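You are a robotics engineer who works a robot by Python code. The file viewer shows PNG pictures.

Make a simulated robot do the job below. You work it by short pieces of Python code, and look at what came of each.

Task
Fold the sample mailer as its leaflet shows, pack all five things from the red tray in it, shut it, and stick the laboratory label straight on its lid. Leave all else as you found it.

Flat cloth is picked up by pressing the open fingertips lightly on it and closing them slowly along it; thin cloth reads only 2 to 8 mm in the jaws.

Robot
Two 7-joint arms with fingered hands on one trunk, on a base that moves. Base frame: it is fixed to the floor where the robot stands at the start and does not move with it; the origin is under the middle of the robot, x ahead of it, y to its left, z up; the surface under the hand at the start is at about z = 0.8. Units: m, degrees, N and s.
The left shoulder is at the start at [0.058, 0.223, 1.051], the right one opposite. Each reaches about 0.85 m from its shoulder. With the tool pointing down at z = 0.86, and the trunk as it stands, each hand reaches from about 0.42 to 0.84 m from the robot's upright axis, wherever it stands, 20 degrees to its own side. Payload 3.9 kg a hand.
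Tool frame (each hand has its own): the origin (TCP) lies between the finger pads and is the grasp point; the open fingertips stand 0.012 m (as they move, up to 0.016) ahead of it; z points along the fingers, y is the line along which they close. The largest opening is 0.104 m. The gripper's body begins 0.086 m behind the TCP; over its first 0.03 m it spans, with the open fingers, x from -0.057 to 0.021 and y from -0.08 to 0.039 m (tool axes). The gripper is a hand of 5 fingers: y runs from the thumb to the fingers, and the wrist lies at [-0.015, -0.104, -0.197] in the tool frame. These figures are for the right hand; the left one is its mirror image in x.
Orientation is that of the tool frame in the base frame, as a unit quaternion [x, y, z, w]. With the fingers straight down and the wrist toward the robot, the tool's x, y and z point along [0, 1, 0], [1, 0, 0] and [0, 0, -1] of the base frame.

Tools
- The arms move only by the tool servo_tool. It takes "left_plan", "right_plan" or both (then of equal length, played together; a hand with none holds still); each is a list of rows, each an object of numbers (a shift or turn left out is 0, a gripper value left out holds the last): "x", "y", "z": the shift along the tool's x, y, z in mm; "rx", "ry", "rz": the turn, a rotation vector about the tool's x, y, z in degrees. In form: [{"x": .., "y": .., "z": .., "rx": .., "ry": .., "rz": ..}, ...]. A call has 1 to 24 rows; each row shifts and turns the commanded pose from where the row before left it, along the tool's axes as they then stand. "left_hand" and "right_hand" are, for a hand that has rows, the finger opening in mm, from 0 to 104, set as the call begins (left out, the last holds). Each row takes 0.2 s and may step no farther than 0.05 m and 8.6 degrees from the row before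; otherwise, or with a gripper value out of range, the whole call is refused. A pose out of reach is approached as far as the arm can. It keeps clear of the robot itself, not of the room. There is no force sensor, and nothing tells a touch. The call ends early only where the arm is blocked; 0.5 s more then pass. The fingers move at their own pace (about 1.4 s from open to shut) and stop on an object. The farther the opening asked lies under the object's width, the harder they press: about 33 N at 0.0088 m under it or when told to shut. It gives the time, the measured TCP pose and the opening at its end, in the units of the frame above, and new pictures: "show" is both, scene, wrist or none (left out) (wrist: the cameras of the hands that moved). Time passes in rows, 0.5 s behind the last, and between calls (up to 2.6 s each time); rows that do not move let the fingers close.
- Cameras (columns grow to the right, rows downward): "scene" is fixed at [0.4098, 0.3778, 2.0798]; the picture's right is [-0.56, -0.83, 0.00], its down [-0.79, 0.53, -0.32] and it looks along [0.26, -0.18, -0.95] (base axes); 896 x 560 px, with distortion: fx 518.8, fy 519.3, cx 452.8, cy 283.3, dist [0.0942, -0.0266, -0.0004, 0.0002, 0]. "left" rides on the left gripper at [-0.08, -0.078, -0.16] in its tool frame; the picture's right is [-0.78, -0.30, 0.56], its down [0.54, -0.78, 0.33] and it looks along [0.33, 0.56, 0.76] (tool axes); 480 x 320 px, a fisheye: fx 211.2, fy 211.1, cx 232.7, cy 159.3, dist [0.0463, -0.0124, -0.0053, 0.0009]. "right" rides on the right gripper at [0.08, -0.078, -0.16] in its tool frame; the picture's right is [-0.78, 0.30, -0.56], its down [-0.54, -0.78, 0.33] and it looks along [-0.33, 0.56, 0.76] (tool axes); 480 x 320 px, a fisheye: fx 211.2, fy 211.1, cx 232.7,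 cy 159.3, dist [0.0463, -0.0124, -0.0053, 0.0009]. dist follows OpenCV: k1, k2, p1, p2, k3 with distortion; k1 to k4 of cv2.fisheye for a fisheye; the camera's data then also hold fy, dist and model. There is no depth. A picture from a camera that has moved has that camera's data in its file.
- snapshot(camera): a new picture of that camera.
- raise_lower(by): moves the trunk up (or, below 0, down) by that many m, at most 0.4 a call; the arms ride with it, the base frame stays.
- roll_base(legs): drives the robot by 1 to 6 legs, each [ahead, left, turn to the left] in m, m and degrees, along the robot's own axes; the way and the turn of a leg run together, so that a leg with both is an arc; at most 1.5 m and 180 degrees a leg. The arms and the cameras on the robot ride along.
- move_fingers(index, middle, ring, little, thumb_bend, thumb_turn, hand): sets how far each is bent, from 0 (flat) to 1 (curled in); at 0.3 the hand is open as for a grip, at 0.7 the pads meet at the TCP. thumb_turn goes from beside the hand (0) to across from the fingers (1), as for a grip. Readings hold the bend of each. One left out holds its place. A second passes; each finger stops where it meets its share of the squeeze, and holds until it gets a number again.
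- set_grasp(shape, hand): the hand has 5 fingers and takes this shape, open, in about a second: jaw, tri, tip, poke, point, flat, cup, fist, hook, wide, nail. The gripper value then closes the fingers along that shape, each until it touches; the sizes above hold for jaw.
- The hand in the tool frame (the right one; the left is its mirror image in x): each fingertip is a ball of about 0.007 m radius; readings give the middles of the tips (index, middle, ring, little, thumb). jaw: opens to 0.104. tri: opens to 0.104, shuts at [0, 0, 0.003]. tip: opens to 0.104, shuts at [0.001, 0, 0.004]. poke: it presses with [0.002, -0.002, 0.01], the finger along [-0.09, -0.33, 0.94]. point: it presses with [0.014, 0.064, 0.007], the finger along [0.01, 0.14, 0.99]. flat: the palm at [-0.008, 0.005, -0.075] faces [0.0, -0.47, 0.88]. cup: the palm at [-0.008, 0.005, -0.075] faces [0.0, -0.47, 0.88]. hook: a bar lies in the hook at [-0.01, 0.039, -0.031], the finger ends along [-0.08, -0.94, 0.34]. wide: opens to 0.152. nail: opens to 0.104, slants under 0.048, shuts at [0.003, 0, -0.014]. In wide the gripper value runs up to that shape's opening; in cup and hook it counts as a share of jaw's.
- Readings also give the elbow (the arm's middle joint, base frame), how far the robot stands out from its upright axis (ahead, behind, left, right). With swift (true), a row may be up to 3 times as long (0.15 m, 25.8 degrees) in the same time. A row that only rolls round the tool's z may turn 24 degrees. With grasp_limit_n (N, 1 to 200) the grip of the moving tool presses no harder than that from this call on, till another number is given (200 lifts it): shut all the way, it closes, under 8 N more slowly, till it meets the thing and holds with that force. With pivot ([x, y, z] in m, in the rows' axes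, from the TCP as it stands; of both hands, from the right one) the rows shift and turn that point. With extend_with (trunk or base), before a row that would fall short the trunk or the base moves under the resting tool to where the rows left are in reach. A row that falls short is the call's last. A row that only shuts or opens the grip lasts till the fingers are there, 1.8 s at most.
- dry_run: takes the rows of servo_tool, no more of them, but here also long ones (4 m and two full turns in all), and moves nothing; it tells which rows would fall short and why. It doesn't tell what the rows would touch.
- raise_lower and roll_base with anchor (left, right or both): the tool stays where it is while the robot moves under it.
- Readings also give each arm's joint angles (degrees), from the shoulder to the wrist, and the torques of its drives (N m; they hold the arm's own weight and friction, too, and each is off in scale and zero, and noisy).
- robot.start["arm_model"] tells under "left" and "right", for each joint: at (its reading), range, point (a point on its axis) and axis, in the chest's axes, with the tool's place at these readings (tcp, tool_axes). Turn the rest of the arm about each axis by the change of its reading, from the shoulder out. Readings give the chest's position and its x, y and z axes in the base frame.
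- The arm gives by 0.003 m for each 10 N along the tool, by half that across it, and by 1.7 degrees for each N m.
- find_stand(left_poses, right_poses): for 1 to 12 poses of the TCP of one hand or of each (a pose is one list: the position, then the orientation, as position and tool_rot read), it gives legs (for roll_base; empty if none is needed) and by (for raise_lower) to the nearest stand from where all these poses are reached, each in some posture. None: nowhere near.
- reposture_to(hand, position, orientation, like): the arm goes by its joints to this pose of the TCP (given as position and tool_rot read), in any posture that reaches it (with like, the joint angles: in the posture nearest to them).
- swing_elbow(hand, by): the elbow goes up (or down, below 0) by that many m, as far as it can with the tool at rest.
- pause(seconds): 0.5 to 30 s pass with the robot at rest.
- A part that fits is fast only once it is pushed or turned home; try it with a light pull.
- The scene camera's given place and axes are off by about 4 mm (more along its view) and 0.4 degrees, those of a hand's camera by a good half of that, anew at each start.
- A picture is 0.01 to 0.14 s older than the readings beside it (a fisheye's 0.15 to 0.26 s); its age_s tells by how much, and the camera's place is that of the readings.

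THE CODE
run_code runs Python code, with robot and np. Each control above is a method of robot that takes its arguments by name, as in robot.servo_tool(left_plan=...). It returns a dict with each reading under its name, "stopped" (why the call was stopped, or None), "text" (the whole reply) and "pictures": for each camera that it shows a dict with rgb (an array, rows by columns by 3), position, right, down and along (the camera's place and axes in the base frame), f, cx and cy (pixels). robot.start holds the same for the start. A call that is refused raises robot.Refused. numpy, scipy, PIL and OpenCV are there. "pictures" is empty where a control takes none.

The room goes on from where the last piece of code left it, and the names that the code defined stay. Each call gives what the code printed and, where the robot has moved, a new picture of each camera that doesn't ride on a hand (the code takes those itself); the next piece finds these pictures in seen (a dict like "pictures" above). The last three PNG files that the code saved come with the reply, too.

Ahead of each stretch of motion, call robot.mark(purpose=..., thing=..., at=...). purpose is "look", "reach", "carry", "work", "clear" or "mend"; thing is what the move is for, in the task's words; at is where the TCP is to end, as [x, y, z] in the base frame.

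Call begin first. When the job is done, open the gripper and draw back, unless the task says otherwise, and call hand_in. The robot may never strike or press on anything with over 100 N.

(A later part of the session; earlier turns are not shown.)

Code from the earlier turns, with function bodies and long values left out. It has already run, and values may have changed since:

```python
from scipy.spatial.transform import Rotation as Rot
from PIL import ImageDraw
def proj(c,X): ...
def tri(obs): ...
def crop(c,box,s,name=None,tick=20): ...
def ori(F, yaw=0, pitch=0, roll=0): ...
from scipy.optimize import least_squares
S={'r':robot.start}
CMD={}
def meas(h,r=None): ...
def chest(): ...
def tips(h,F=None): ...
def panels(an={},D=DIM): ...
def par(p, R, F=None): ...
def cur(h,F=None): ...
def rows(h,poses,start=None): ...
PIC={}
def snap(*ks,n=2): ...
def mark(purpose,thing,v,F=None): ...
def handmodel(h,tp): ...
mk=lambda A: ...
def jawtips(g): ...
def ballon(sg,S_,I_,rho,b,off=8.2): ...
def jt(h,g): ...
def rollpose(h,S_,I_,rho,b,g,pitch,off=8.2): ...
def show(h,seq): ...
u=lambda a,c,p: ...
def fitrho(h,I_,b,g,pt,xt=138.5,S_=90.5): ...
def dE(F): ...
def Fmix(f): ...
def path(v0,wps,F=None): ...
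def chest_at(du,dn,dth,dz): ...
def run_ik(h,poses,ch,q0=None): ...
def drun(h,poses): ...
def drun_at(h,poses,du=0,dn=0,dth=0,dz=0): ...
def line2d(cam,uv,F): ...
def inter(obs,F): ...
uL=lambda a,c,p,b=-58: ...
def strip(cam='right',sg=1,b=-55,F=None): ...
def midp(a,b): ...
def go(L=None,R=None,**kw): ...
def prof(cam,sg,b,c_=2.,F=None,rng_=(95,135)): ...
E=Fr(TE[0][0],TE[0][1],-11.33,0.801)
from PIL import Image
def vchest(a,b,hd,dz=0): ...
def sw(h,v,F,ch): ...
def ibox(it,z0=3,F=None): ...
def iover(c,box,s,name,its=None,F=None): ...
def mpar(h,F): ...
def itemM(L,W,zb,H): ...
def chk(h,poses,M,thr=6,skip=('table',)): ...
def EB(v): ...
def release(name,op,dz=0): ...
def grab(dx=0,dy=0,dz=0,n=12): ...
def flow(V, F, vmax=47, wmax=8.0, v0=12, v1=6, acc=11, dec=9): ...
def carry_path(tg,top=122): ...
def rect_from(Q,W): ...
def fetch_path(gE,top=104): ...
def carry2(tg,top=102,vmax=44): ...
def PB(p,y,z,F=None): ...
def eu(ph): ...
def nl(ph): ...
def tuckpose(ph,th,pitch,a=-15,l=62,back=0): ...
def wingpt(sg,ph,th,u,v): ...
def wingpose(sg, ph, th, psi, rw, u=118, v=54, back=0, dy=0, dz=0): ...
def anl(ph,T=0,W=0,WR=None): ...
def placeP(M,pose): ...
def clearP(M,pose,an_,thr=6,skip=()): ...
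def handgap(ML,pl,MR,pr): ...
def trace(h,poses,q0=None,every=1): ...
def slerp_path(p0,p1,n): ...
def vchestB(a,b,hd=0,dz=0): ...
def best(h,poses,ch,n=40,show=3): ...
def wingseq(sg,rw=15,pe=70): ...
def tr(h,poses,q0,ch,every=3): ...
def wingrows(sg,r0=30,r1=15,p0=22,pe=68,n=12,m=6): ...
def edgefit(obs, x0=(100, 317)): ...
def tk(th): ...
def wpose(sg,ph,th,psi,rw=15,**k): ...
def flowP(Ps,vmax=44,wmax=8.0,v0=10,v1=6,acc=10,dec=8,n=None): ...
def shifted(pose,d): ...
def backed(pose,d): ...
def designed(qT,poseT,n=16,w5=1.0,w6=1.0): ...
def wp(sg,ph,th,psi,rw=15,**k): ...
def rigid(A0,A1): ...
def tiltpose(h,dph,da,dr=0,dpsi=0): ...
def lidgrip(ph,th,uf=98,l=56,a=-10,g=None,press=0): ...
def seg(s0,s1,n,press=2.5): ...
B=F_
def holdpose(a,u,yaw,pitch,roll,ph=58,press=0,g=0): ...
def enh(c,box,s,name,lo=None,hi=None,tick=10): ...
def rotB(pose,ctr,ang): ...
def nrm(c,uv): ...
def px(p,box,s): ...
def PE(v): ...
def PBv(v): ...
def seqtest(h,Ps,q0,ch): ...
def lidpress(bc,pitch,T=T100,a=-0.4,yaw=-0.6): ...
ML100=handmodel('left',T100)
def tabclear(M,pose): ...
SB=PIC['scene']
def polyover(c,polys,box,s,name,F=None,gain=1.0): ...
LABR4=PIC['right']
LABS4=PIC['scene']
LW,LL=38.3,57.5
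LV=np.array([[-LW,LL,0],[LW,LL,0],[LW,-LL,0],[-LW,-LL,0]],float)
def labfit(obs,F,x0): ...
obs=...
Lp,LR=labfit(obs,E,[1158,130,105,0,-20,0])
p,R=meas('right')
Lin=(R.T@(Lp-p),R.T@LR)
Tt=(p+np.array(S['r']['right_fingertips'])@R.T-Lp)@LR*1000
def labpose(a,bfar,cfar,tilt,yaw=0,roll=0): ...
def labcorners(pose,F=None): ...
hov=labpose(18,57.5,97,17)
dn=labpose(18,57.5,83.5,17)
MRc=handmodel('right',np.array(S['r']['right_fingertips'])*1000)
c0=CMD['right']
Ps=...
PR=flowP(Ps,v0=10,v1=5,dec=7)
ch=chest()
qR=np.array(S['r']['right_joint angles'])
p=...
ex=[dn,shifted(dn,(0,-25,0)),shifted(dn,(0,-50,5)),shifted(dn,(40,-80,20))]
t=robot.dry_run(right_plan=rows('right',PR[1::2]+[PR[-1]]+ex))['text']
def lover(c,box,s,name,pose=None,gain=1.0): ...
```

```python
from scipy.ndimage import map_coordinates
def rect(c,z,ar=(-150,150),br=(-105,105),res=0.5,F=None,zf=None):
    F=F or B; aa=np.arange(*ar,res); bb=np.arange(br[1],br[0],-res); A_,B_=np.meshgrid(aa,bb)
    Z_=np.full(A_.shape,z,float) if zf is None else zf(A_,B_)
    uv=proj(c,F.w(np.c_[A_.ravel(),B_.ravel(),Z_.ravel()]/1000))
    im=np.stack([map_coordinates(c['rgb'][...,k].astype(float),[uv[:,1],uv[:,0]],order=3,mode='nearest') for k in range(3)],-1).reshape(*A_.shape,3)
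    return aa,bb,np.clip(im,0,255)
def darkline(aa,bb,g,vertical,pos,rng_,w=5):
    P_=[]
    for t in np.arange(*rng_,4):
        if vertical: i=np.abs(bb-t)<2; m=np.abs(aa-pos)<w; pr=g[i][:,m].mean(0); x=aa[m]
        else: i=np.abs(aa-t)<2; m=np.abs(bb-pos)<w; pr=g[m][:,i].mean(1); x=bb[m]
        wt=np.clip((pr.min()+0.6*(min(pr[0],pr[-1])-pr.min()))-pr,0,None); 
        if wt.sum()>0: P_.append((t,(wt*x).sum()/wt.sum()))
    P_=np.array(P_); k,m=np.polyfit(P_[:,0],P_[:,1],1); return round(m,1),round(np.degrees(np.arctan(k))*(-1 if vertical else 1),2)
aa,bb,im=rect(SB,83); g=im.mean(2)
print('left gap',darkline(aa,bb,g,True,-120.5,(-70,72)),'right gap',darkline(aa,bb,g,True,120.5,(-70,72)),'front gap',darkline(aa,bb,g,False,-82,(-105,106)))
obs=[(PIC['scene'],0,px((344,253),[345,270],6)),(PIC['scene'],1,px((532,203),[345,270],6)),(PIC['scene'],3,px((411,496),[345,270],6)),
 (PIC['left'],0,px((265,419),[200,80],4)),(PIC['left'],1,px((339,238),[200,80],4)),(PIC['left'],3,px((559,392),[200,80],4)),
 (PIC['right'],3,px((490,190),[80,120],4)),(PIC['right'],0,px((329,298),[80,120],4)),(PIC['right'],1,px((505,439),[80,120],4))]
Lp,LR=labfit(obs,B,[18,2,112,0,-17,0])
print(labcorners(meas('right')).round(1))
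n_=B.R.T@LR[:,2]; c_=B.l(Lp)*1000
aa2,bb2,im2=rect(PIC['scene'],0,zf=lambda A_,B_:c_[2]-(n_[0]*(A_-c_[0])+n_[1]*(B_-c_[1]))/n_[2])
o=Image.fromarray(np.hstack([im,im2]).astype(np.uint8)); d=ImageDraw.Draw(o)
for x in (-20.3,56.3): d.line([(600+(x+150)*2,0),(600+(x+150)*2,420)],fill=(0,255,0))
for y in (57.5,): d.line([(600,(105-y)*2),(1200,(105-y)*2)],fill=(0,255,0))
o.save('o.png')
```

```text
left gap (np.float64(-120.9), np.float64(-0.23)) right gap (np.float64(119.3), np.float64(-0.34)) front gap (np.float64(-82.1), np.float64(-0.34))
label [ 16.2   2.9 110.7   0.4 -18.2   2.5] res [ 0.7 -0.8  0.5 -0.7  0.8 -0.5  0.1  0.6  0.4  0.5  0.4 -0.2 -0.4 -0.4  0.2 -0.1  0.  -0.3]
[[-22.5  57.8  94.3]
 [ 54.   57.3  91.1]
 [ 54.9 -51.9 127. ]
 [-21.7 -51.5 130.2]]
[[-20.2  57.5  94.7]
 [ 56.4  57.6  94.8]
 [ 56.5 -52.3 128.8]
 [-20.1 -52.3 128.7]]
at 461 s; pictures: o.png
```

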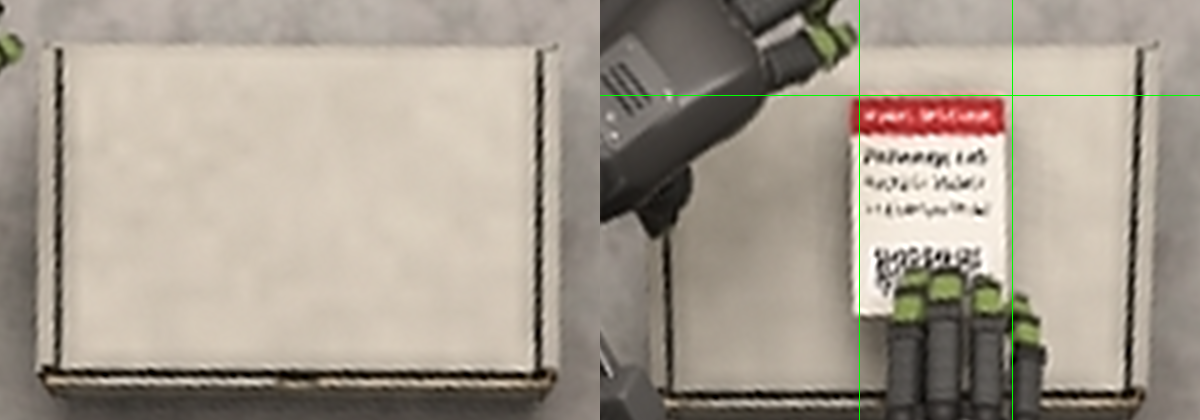

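```python
p,R=meas('right'); Lin=(R.T@(Lp-p),R.T@LR)
tgt=labpose(19,57.5,83.3,17.5,yaw=-0.4,roll=0.2)
dp=CMD['right'][0]-p; dR=R.T@CMD['right'][1]
dn=(tgt[0]+dp,tgt[1]@dR); print(par(*dn).round(1),clearP(MRc,tgt,anl(91,90,90),15,skip=('T','WL','WR')))
def lthumb(P_,yaw=-55,pitch=5,roll=0,T=np.array([0,-8,2.5])):
    R_=ori(B,yaw,pitch,roll); return B.w(np.array(P_,float)/1000)-R_@T/1000,R_
lh_=lthumb((20,46.8,108))
ML0=handmodel('left',jt('left',0))
PL=flow([cur('left'),(-20,40,158,-53,10,0),par(*shifted(lh_,(-2,0,16))),par(*lh_)],B,vmax=22,v0=5,v1=5,acc=4,dec=4)
n=len(PL); mid=(dn[0]+B.R@[0,0,0.006],dn[1])
PR=flowP([CMD['right'],mid,dn],n=n)
print(n,[handgap(ML100 if i<3 else ML0,a,MRc,b) for i,(a,b) in enumerate(zip(PL,PR))])
drun('left',PL+[shifted(lh_,(0,0,-20))])
mark('carry','laboratory label (far edge onto the lid)',par(*dn),B)
go(L=PL,R=PR,lh=0,grasp_limit_n=15); print(tips('left').round(1)); print(labcorners(meas('right')).round(1))
snap('right','scene','left',n=3)
lover(PIC['scene'],(345,270,505,400),6,'s.png'); lover(PIC['left'],(180,60,420,300),4,'l.png'); lover(PIC['right'],(80,120,320,300),4,'r.png',gain=1.3)
```

```text
[ 20.1 -43.5 116.1   2.1  73.   -9.7] [('th', 'F', 11)]
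11 [92, 92, 91, 71, 70, 66, 63, 59, 55, 53, 52]
['every row is in reach']
NOTE ["left joints allow a turn about the tool's z of: [60.0, -170.0]", "right joints allow a turn about the tool's z of: [30.0, -70.0]"]
t 464.1 base [0.1213, 0.3397, -18.0] chest [0.1089, 0.3454, 1.1591]
left tcp [ 25.4  50.6 110.7] err [-0.9 -0.6 -0.5] rot [-0.1 -0.2 -0.1] open 0.0001 jaw 
   q [89.8, 34.8, -95.2, 76.5, 101.9, -42.0, -19.1] tau [17.24, -0.73, 7.26, 1.66, 0.18, 0.65, 0.17] elb [-266. -243.  342.]
right tcp [ 21.4 -43.8 115.3] err [ 1.3 -0.4 -0.8] rot [-0.1  0.1 -0.1] open 0.0001 jaw 
   q [30.9, 1.3, -71.6, 87.0, 97.3, 65.5, -96.4] tau [11.89, -5.6, 4.27, 5.45, -0.94, -0.01, 0.15] elb [ 336. -368.   68.]
[[ 31.4  47.1 106.9]
 [ 21.9  62.5 106.8]
 [ 14.   77.3 110.8]
 [  4.9  87.6 123.1]
 [ 17.4  44.8 107.2]]
[[-18.3  57.4  85.1]
 [ 58.3  56.9  84.8]
 [ 57.7 -53.  118.9]
 [-18.9 -52.4 119.1]]
at 464 s; pictures: scene, s.png, l.png, r.png
```

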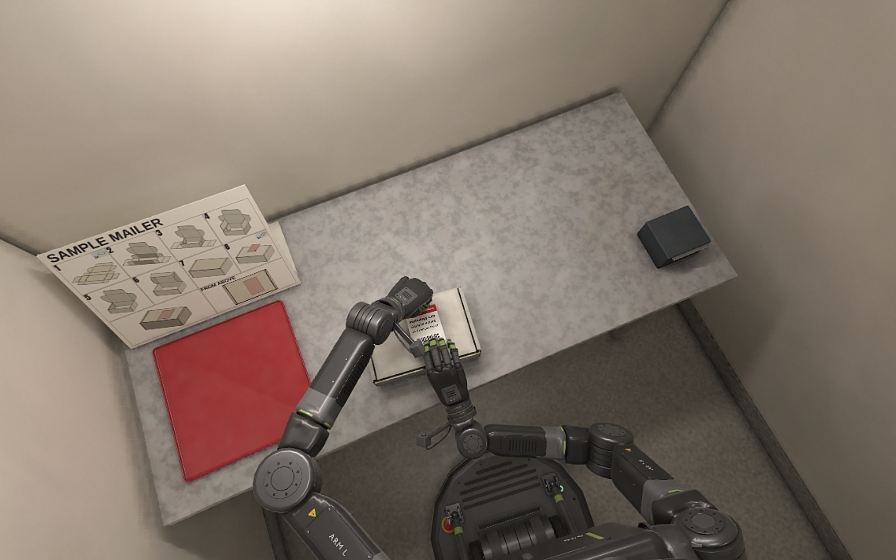

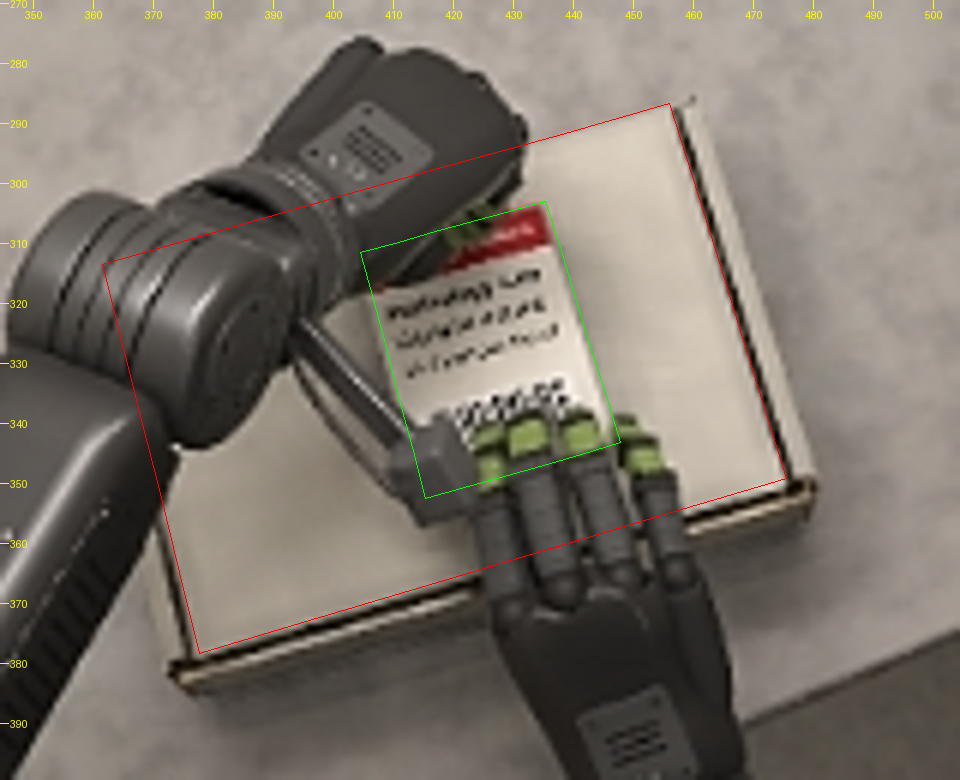

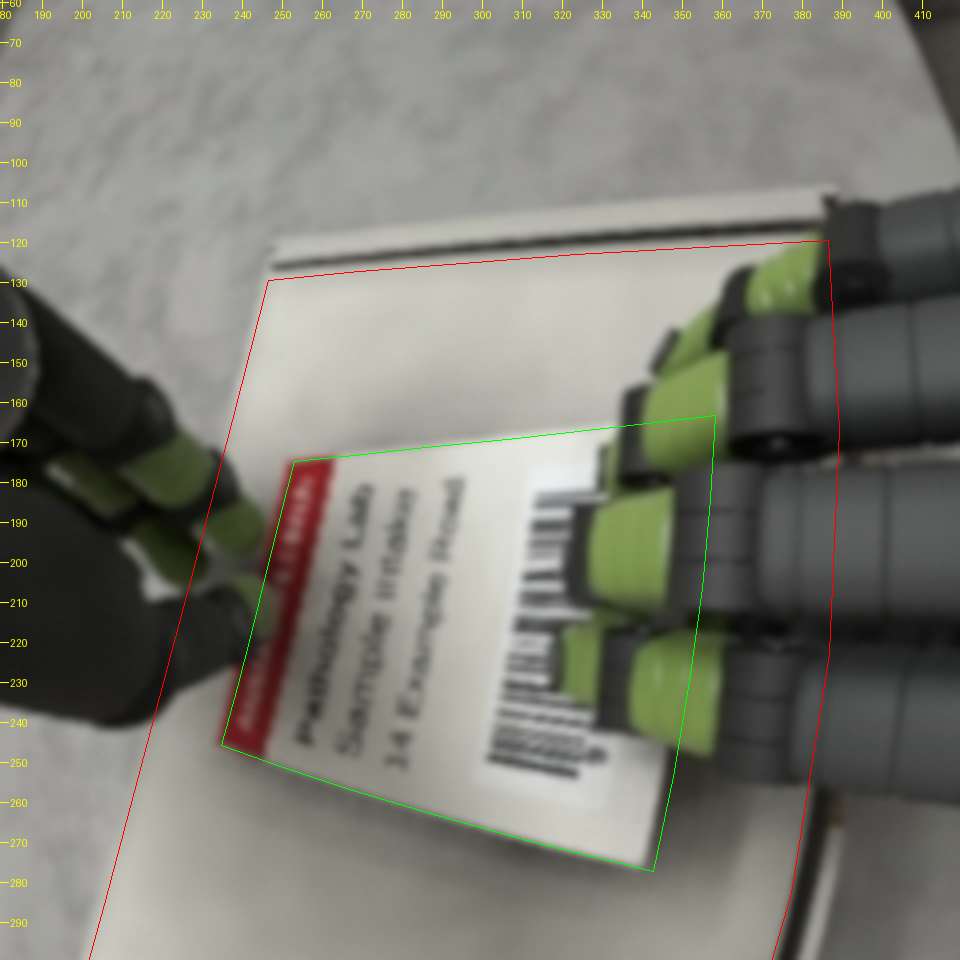

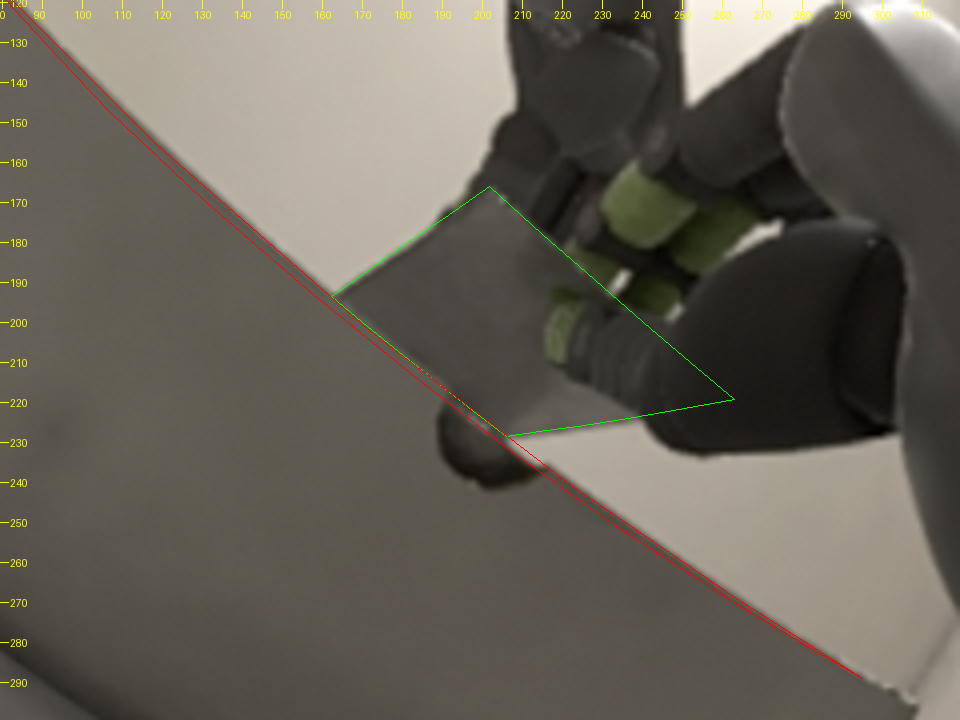

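```python
l0=CMD['left']; r0=CMD['right']
PL=[shifted(l0,(-1.5*f,1*f,-13.3*f)) for f in (0.3,0.62,0.86,1)]; PR=[shifted(r0,(0,0,-1.5*f)) for f in (0.4,0.8,1,1)]
mark('work','laboratory label (hold its far end on the lid)',par(*PL[-1]),B)
go(L=PL,R=PR); print(tips('left').round(1)); print(labcorners(meas('right')).round(1))
snap('right','scene','left',n=3)
lover(PIC['left'],(180,60,420,300),4,'l.png'); lover(PIC['right'],(80,120,320,300),4,'r.png',gain=1.3)
```

```text
NOTE ["left joints allow a turn about the tool's z of: [60.0, -10.0]", "right joints allow a turn about the tool's z of: [30.0, -70.0]"]
t 465.3 base [0.1213, 0.3397, -18.0] chest [0.1089, 0.3454, 1.1591]
left tcp [24.7 51.5 98.8] err [-0.1 -0.8  0.9] rot [-0.1 -0.2  0. ] open 0.0001 jaw 
   q [88.2, 34.5, -95.0, 75.6, 101.6, -41.1, -20.1] tau [17.08, -1.23, 7.3, 1.79, 0.17, 0.68, 0.19] elb [-268. -242.  332.]
right tcp [ 21.1 -41.7 112.8] err [ 1.   1.7 -1.8] rot [-0.1  0.1 -0.1] open 0.0001 jaw 
   q [30.9, 1.2, -71.6, 86.7, 97.2, 65.5, -96.1] tau [12.25, -5.76, 4.44, 5.32, -0.98, -0.07, 0.21] elb [ 336. -367.   66.]
[[ 32.1  47.7  95.4]
 [ 19.4  60.5  95.4]
 [ 12.2  77.4  97.9]
 [  4.3  88.4 111.2]
 [ 22.3  49.6  97. ]]
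[[-18.6  59.5  82.6]
 [ 58.   59.   82.3]
 [ 57.3 -50.9 116.4]
 [-19.3 -50.3 116.6]]
at 465 s; pictures: scene, l.png, r.png
```

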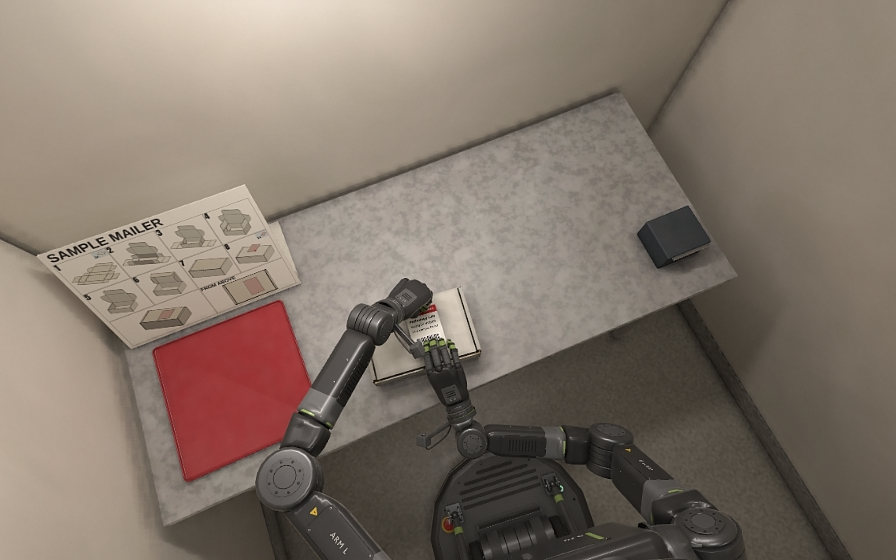

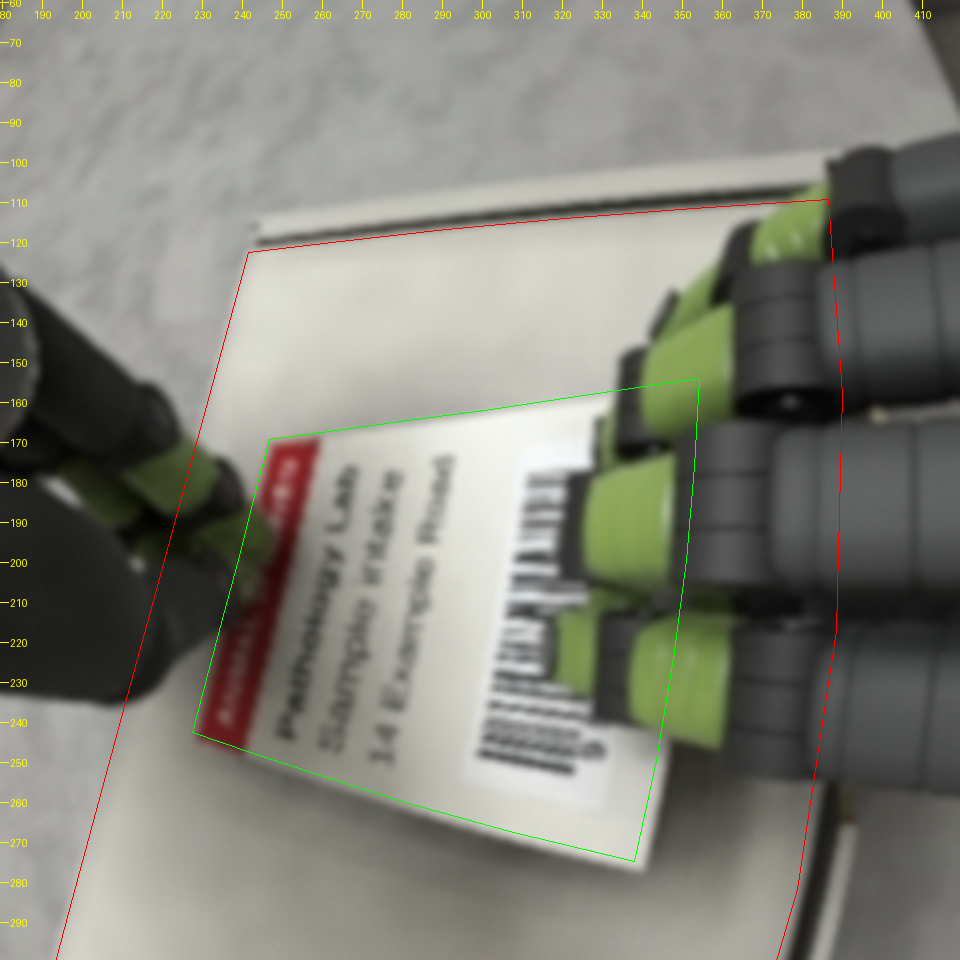

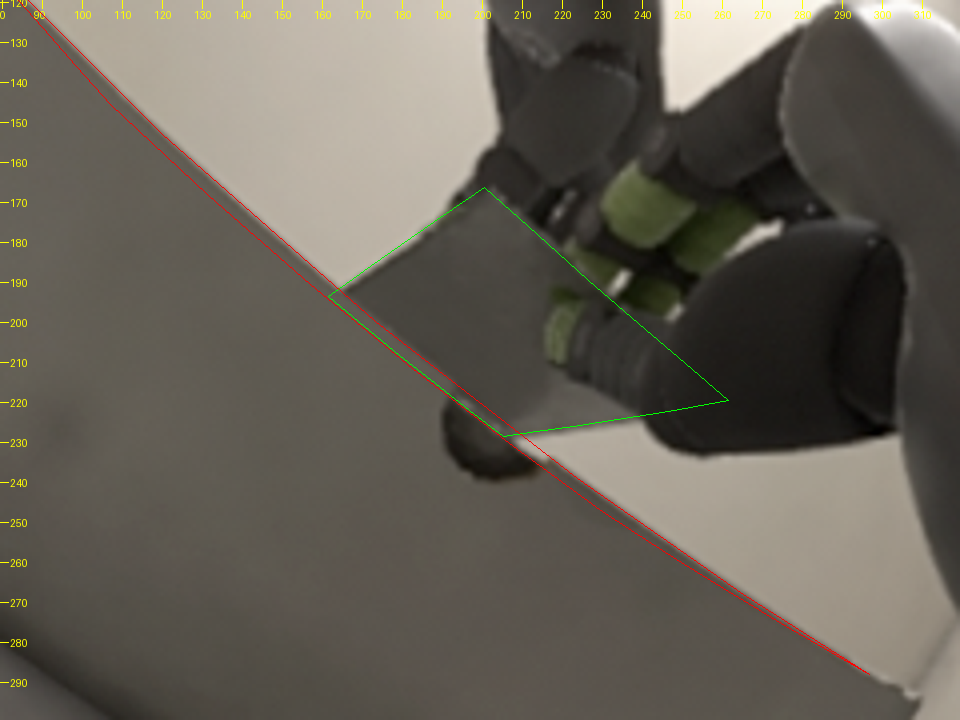

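```python
l0=CMD['left']
PL=[shifted(l0,(0,-1*f,-3*f)) for f in (0.6,1)]
mark('work','laboratory label (hold its far end on the lid)',par(*PL[-1]),B)
go(L=PL); print(tips('left').round(1)); print(labcorners(meas('right')).round(1))
snap('right','left',n=3)
lover(PIC['left'],(180,60,420,300),4,'l.png')
```

```text
NOTE ["left joints allow a turn about the tool's z of: [60.0, -10.0]"]
t 466.2 base [0.1213, 0.3397, -18.0] chest [0.1084, 0.3454, 1.1591]
left tcp [24.6 51.  96.6] err [-0.3 -0.3  1.7] rot [-0.2 -0.1 -0.1] open 0.0001 jaw 
   q [88.0, 34.5, -94.9, 75.5, 101.5, -40.9, -20.2] tau [14.71, -0.82, 5.79, 1.19, 0.08, 0.21, 0.07] elb [-268. -244.  330.]
[[ 31.3  48.2  91.3]
 [ 21.1  61.7  93.6]
 [ 12.   76.9  95.8]
 [  4.   87.9 109.1]
 [ 21.8  50.   94.1]]
[[-18.5  59.5  82.7]
 [ 58.1  59.   82.4]
 [ 57.4 -50.9 116.5]
 [-19.2 -50.3 116.7]]
at 466 s; pictures: scene, l.png
```

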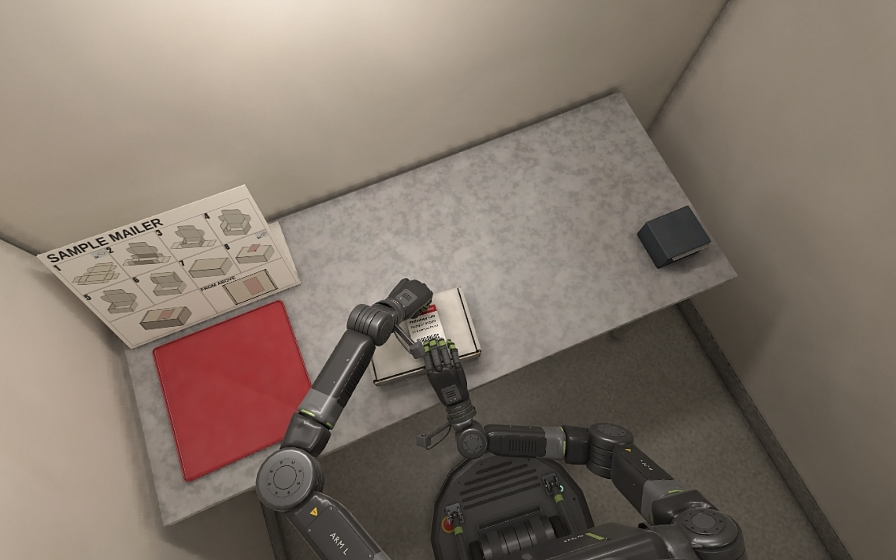

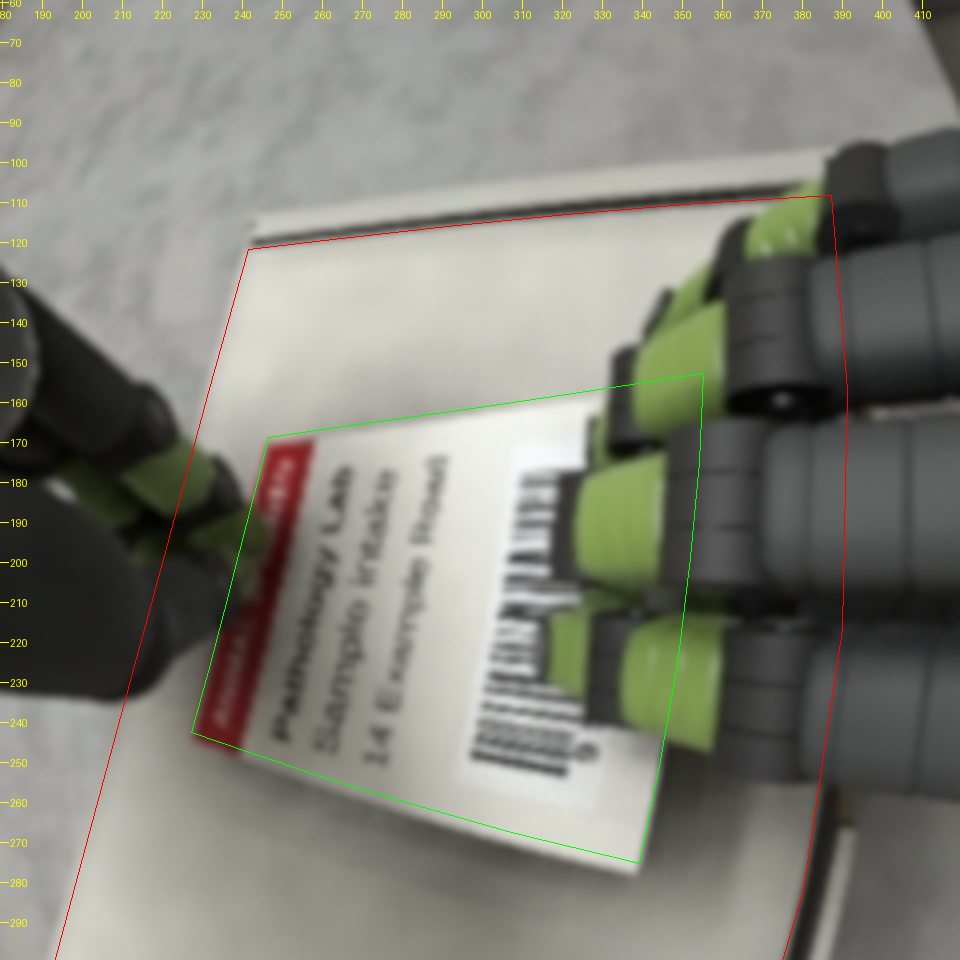

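```python
l0=CMD['left']; r0=CMD['right']
PR=[shifted(r0,d) for d in [(0,0,1.5),(0,-2,2.5),(0,-7,2.5),(0,-14,2),(0,-23,2),(2,-35,3),(8,-48,6),(16,-57,9)]]
PL=[shifted(l0,(0,0,-3*f)) for f in (0,0.1,0.2,0.4,0.7,0.95,1,1)]
M12=handmodel('right',jt('right',12)); print([clearP(M12,p,anl(91,90,90),8,skip=('T','WL','WR')) for p in PR])
mark('clear','laboratory label (let go of its near end)',par(*PR[-1]),B)
go(L=PL,R=PR,rh=12); print(tips('left').round(1)); print(tips('right').round(1))
snap('right','scene','left',n=3)
flat=[(-19,57.5,84),(57.5,57.5,84),(57.5,-57.5,82.5),(-19,-57.5,82.5)]
lidp=panels(anl(91,90,90))['lid']+[0,0,1.5]
polyover(PIC['scene'],[(flat,(0,255,0))],(345,270,505,400),6,'s.png',F=B); polyover(PIC['left'],[(flat,(0,255,0)),(lidp,(255,0,0))],(180,60,420,300),4,'l.png',F=B); polyover(PIC['right'],[],(80,120,320,300),4,'r.png',gain=1.3)
```

```text
[[('th', 'F', 6)], [('th', 'F', 7)], [('th', 'F', 8)], [('th', 'F', 7)], [('th', 'F', 7)], [], [], []]
NOTE ["left joints allow a turn about the tool's z of: [60.0, -10.0]", "right joints allow a turn about the tool's z of: [30.0, -80.0]"]
t 468.3 base [0.1213, 0.3397, -18.0] chest [0.1091, 0.3455, 1.1578]
left tcp [24.5 51.4 94.4] err [-0.4  0.1  2.5] rot [-0.2 -0.1 -0.1] open 0.0001 jaw 
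   q [87.8, 34.5, -94.9, 75.4, 101.5, -40.8, -20.5] tau [14.8, -0.54, 5.82, 1.41, 0.11, 0.24, 0.16] elb [-267. -244.  329.]
right tcp [  36.8 -101.2  123.1] err [ 0.7 -0.7 -0.5] rot [-0.1  0.1 -0.1] open 0.015 jaw 
   q [25.5, 5.3, -74.3, 98.7, 95.7, 69.0, -102.8] tau [9.38, -4.81, 3.77, 5.85, -1.05, -0.04, 0.11] elb [ 358. -400.   54.]
[[ 31.9  48.3  90.9]
 [ 20.6  61.   91.6]
 [ 11.9  77.3  93.6]
 [  3.9  88.3 106.9]
 [ 23.2  50.5  93. ]]
[[  29.1  -94.1  132.7]
 [  46.2  -93.5  135.6]
 [  61.2  -95.   140.6]
 [  76.2 -105.8  148.8]
 [  39.1 -103.2  109.7]]
at 468 s; pictures: scene, s.png, l.png, r.png
```

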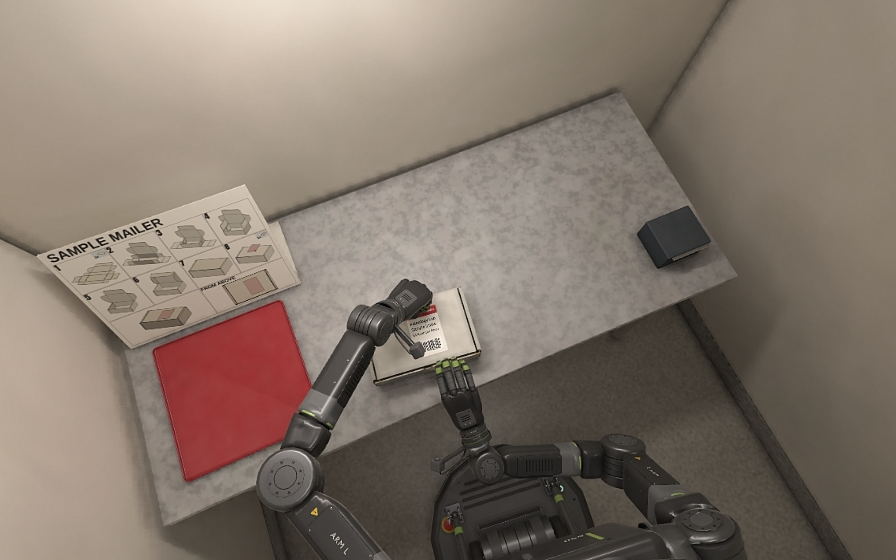

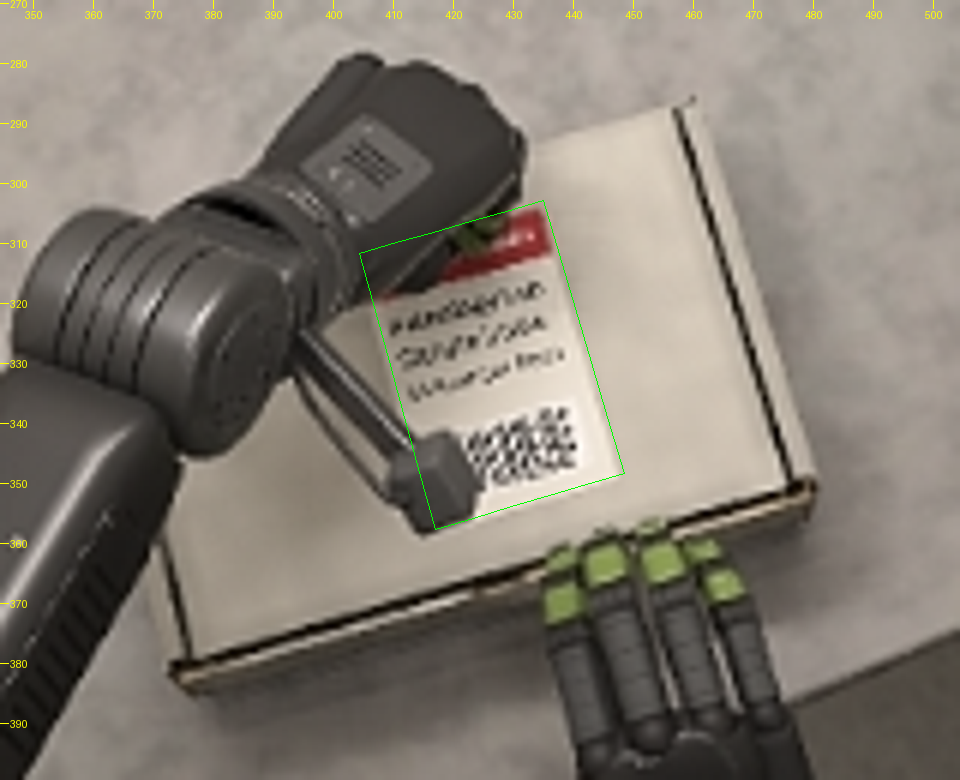

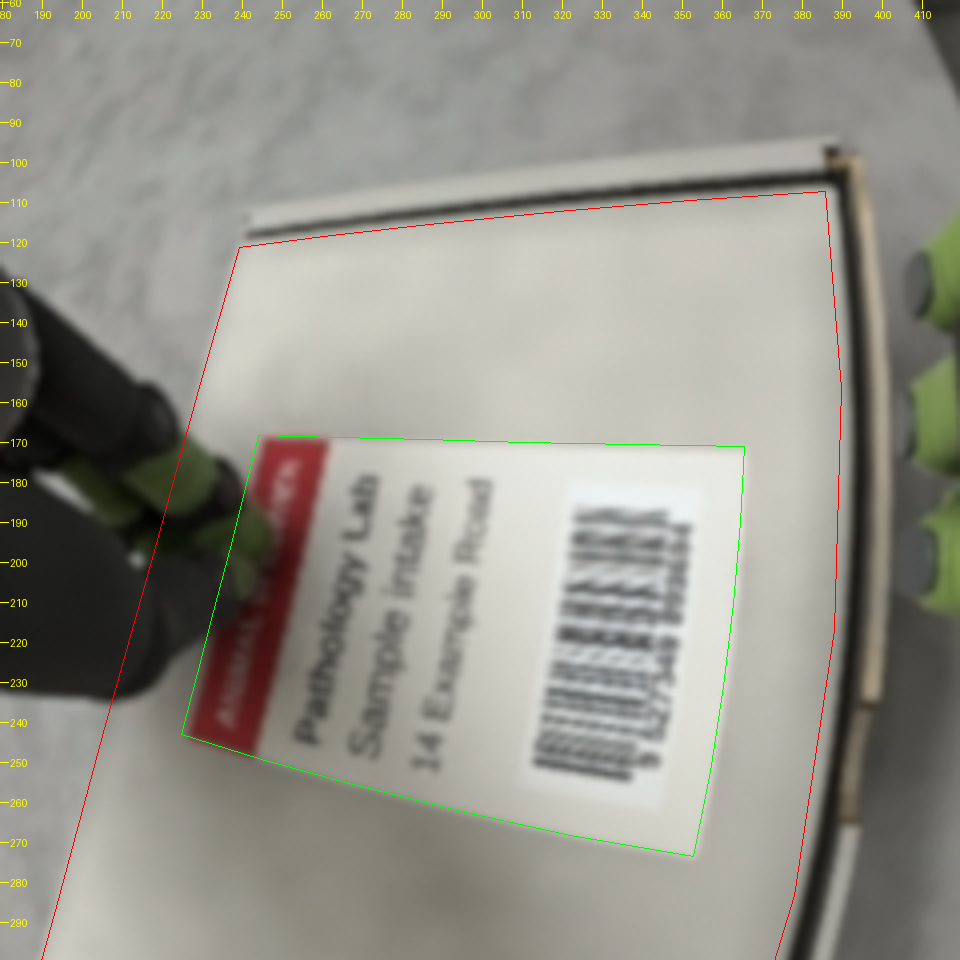

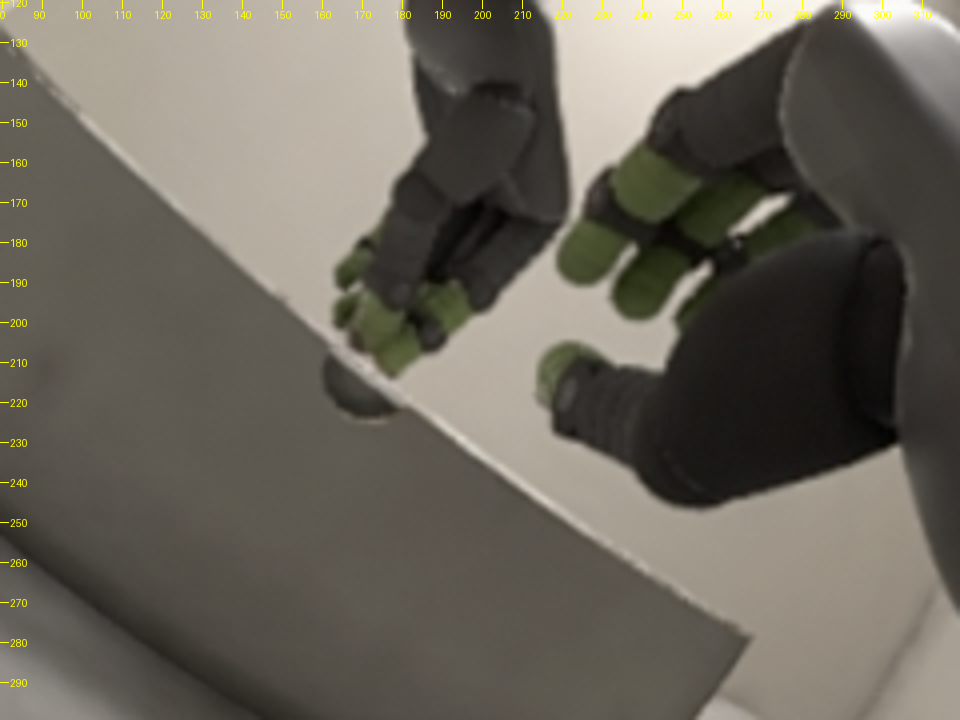

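```python
def LP_(a,b,c): return PBv((a-1.5,b-3,c,-55,5,0))
def stamp(fr,to,cpress,hold=2):
    (a0,b0,c0_),(a1,b1)=fr,to; d=np.hypot(a1-a0,b1-b0); n=2 if d<50 else 3
    out=[LP_(a0,b0,c0_+5),LP_(a0,b0,101)]
    for k in range(1,n+1):
        f=0.5-0.5*np.cos(np.pi*k/n); out.append(LP_(a0+(a1-a0)*f,b0+(b1-b0)*f,104 if k<n else 99.5))
    return out+[LP_(a1,b1,cpress+3.5)]+[LP_(a1,b1,cpress)]*hold
cL=cur('left'); print(cL.round(1)); a0,b0=cL[0]+1.5,cL[1]+3
PL=[LP_(a0,b0,90),LP_(a0,b0,89),LP_(a0,b0,89)]+stamp((a0,b0,89),(-2,39),88.7)
VR=[cur('right'),(110,-125,140,6,66,-6),(270,-130,175,12,50,0)]
PR=flow(VR,B,vmax=32,v0=8,acc=7,dec=6); print(len(PL),len(PR))
print([handgap(ML0,a,M12,PR[min(i,len(PR)-1)]) for i,a in enumerate(PL)])
mark('work','laboratory label (press it on)',par(*PL[-1]),B)
go(L=PL,R=PR,rh=40); print(tips('left').round(1))
snap('left','right',n=3)
polyover(PIC['left'],[(flat,(0,255,0)),(lidp,(255,0,0))],(180,60,420,300),4,'l.png',F=B); crop(PIC['right'],(0,0,480,320),2,'r.png')
```

```text
[ 24.8  51.2  91.9 -55.    5.    0. ]
10 12
[71, 77, 87, 106, 129, 163, 199, 222, 243, 258]
Traceback (most recent call last):
  File "code245", line 14, in <module>
    go(L=PL,R=PR,rh=40); print(tips('left').round(1))
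    ~~^^^^^^^^^^^^^^^^^
  File "code131", line 12, in go
    return _go(L=pl['left'][1:] if 'left' in pl else None,R=pl['right'][1:] if 'right' in pl else None,**kw)
  File "code39", line 11, in go
    if 'short' in t: raise RuntimeError(t)
                     ^^^^^^^^^^^^^^^^^^^^^
RuntimeError: right hand would fall short: row 12 (row 12: joint 4 at its end (1 is at the shoulder); short by 0.007 m and 1.0 degrees; the last pose is in reach with the trunk moved by 0.05 m; with extend_with the robot looks for a place from which the rows are in reach)
left fingertips at the last pose, as now bent (base frame): [[0.713, 0.276, 0.886], [0.729, 0.283, 0.887], [0.747, 0.287, 0.889], [0.76, 0.291, 0.902], [0.718, 0.284, 0.889]]
right fingertips at the last pose, as now bent (base frame): [[0.49, 0.076, 0.983], [0.488, 0.059, 0.983], [0.485, 0.042, 0.986], [0.474, 0.028, 0.996], [0.47, 0.072, 0.964]]
at 468 s; pictures: scene
```

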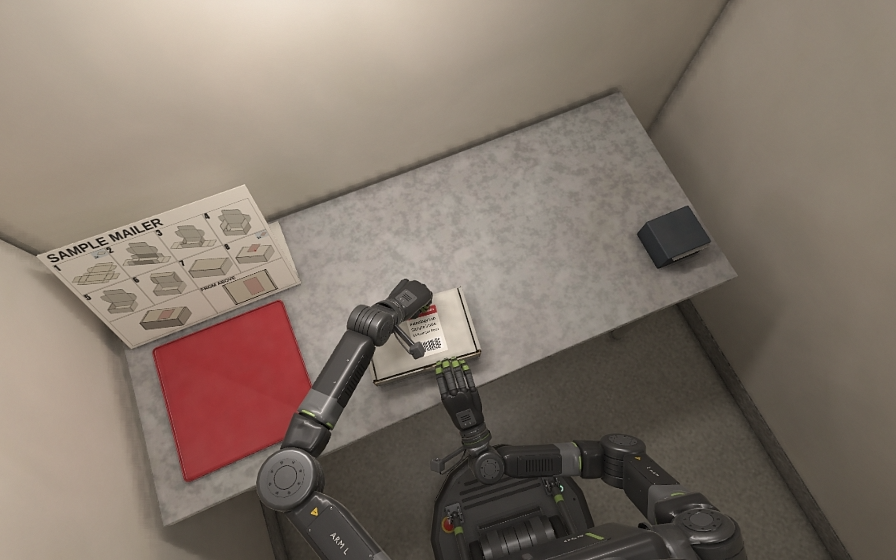

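```python
VR=[cur('right'),(120,-118,136,6,66,-6),(300,-50,160,14,50,0)]
PR=flow(VR,B,vmax=34,v0=8,acc=8,dec=7); print(len(PL),len(PR),[clearP(handmodel('right',jt('right',40)),p,anl(91,90,90),8,skip=('T','WL','WR')) for p in PR])
mark('work','laboratory label (press it on)',par(*PL[-1]),B)
go(L=PL,R=PR,rh=40); print(tips('left').round(1))
snap('left','right',n=3)
polyover(PIC['left'],[(flat,(0,255,0)),(lidp,(255,0,0))],(180,60,420,300),4,'l.png',F=B); crop(PIC['right'],(0,0,480,320),2,'r.png')
```

```text
10 13 [[], [], [], [], [], [], [], [], [], [], [], [], []]
NOTE ["left joints allow a turn about the tool's z of: [70.0, -10.0]", "right joints allow a turn about the tool's z of: [120.0, -300.0]"]
t 471.9 base [0.1213, 0.3397, -18.0] chest [0.106, 0.3443, 1.1594]
left tcp [-3.5 36.5 93.6] err [-0.   0.5  4.9] rot [-0.2  0.  -0.1] open 0.0001 jaw 
   q [87.5, 39.9, -95.1, 80.1, 101.8, -40.4, -21.6] tau [12.99, -1.36, 5.06, 1.58, 0.0, 0.34, 0.09] elb [-292. -262.  329.]
right tcp [299.3 -50.6 160.4] err [-0.7 -0.6  0.4] rot [-0.  -0.1  0.1] open 0.0405 jaw 
   q [32.1, 58.3, -52.6, 129.0, 154.5, 45.7, -97.6] tau [10.76, 5.29, 6.75, 3.13, -0.81, -0.16, 0.11] elb [ 616. -429.  201.]
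[[  3.7  31.9  89.8]
 [ -8.9  46.   90.5]
 [-16.1  62.4  92.8]
 [-24.1  73.4 106.2]
 [ -5.4  36.5  93.1]]
at 472 s; pictures: scene, l.png, r.png
```

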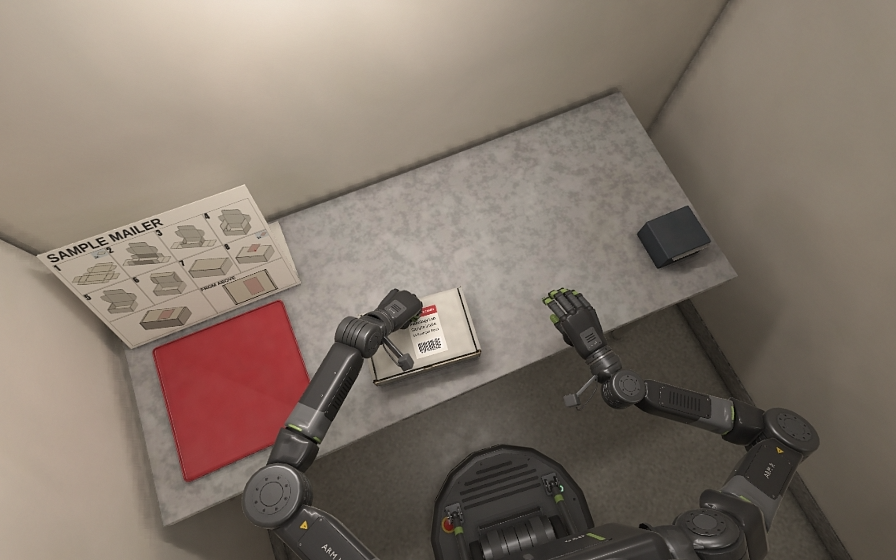

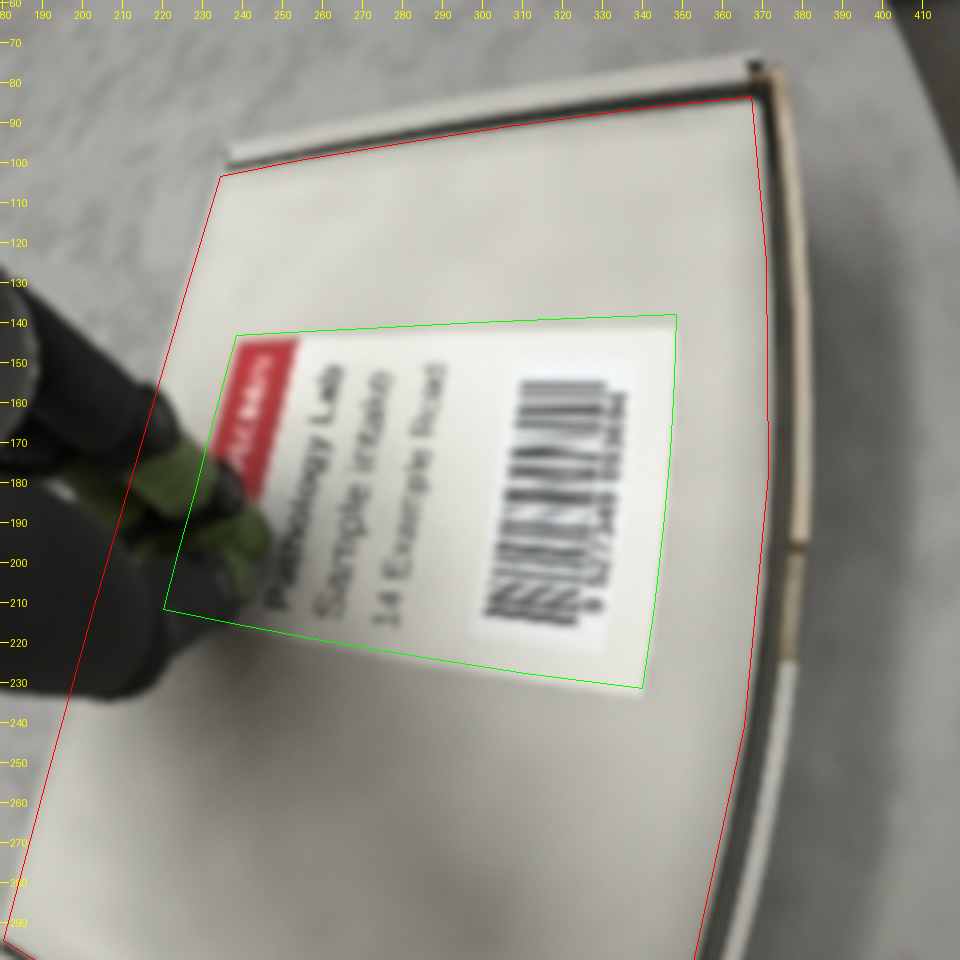

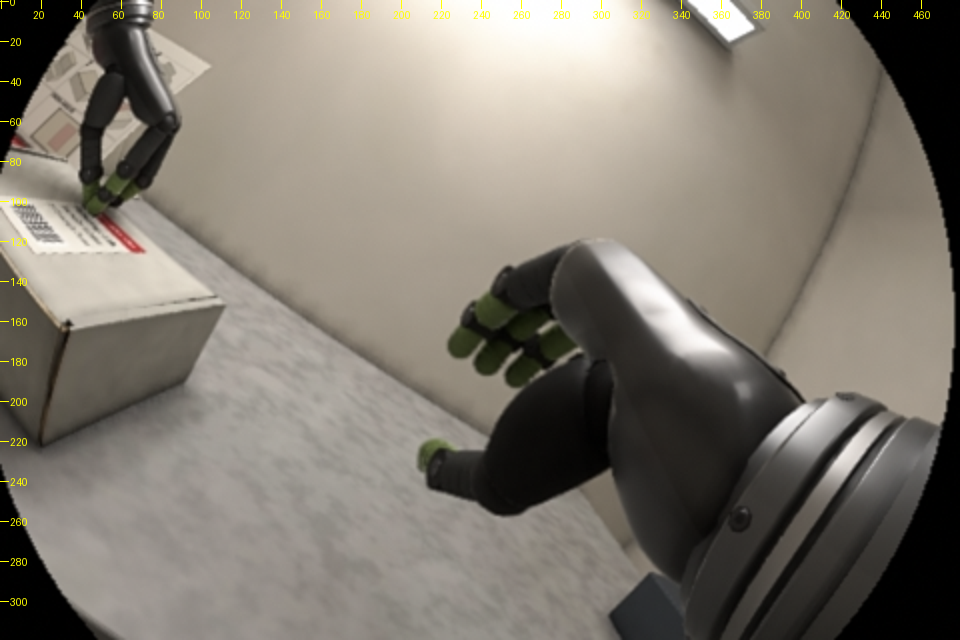

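```python
PL=stamp((-2,39,88.7),(-1,-38),85.8)
mark('work','laboratory label (press it on)',par(*PL[-1]),B)
go(L=PL); print(tips('left').round(1))
snap('left','right',n=3)
polyover(PIC['left'],[(flat,(0,255,0)),(lidp,(255,0,0))],(130,60,370,300),4,'l.png',F=B); polyover(PIC['right'],[],(0,70,140,230),6,'r.png')
```

```text
NOTE ["left joints allow a turn about the tool's z of: [160.0, 0.0]"]
t 473.7 base [0.1213, 0.3397, -18.0] chest [0.1064, 0.3447, 1.1604]
left tcp [ -2.9 -40.3  91.7] err [-0.4  0.7  5.9] rot [-0.2  0.  -0.2] open 0.0001 jaw 
   q [89.7, 49.4, -100.1, 100.9, 88.2, -35.9, -4.0] tau [10.38, -1.78, 4.9, 1.04, 0.01, 0.11, 0.05] elb [-333. -297.  343.]
[[  4.3 -44.9  87.9]
 [ -8.2 -30.8  88.6]
 [-15.5 -14.4  90.9]
 [-23.6  -3.5 104.3]
 [ -4.8 -40.3  91.2]]
at 474 s; pictures: scene, l.png, r.png
```

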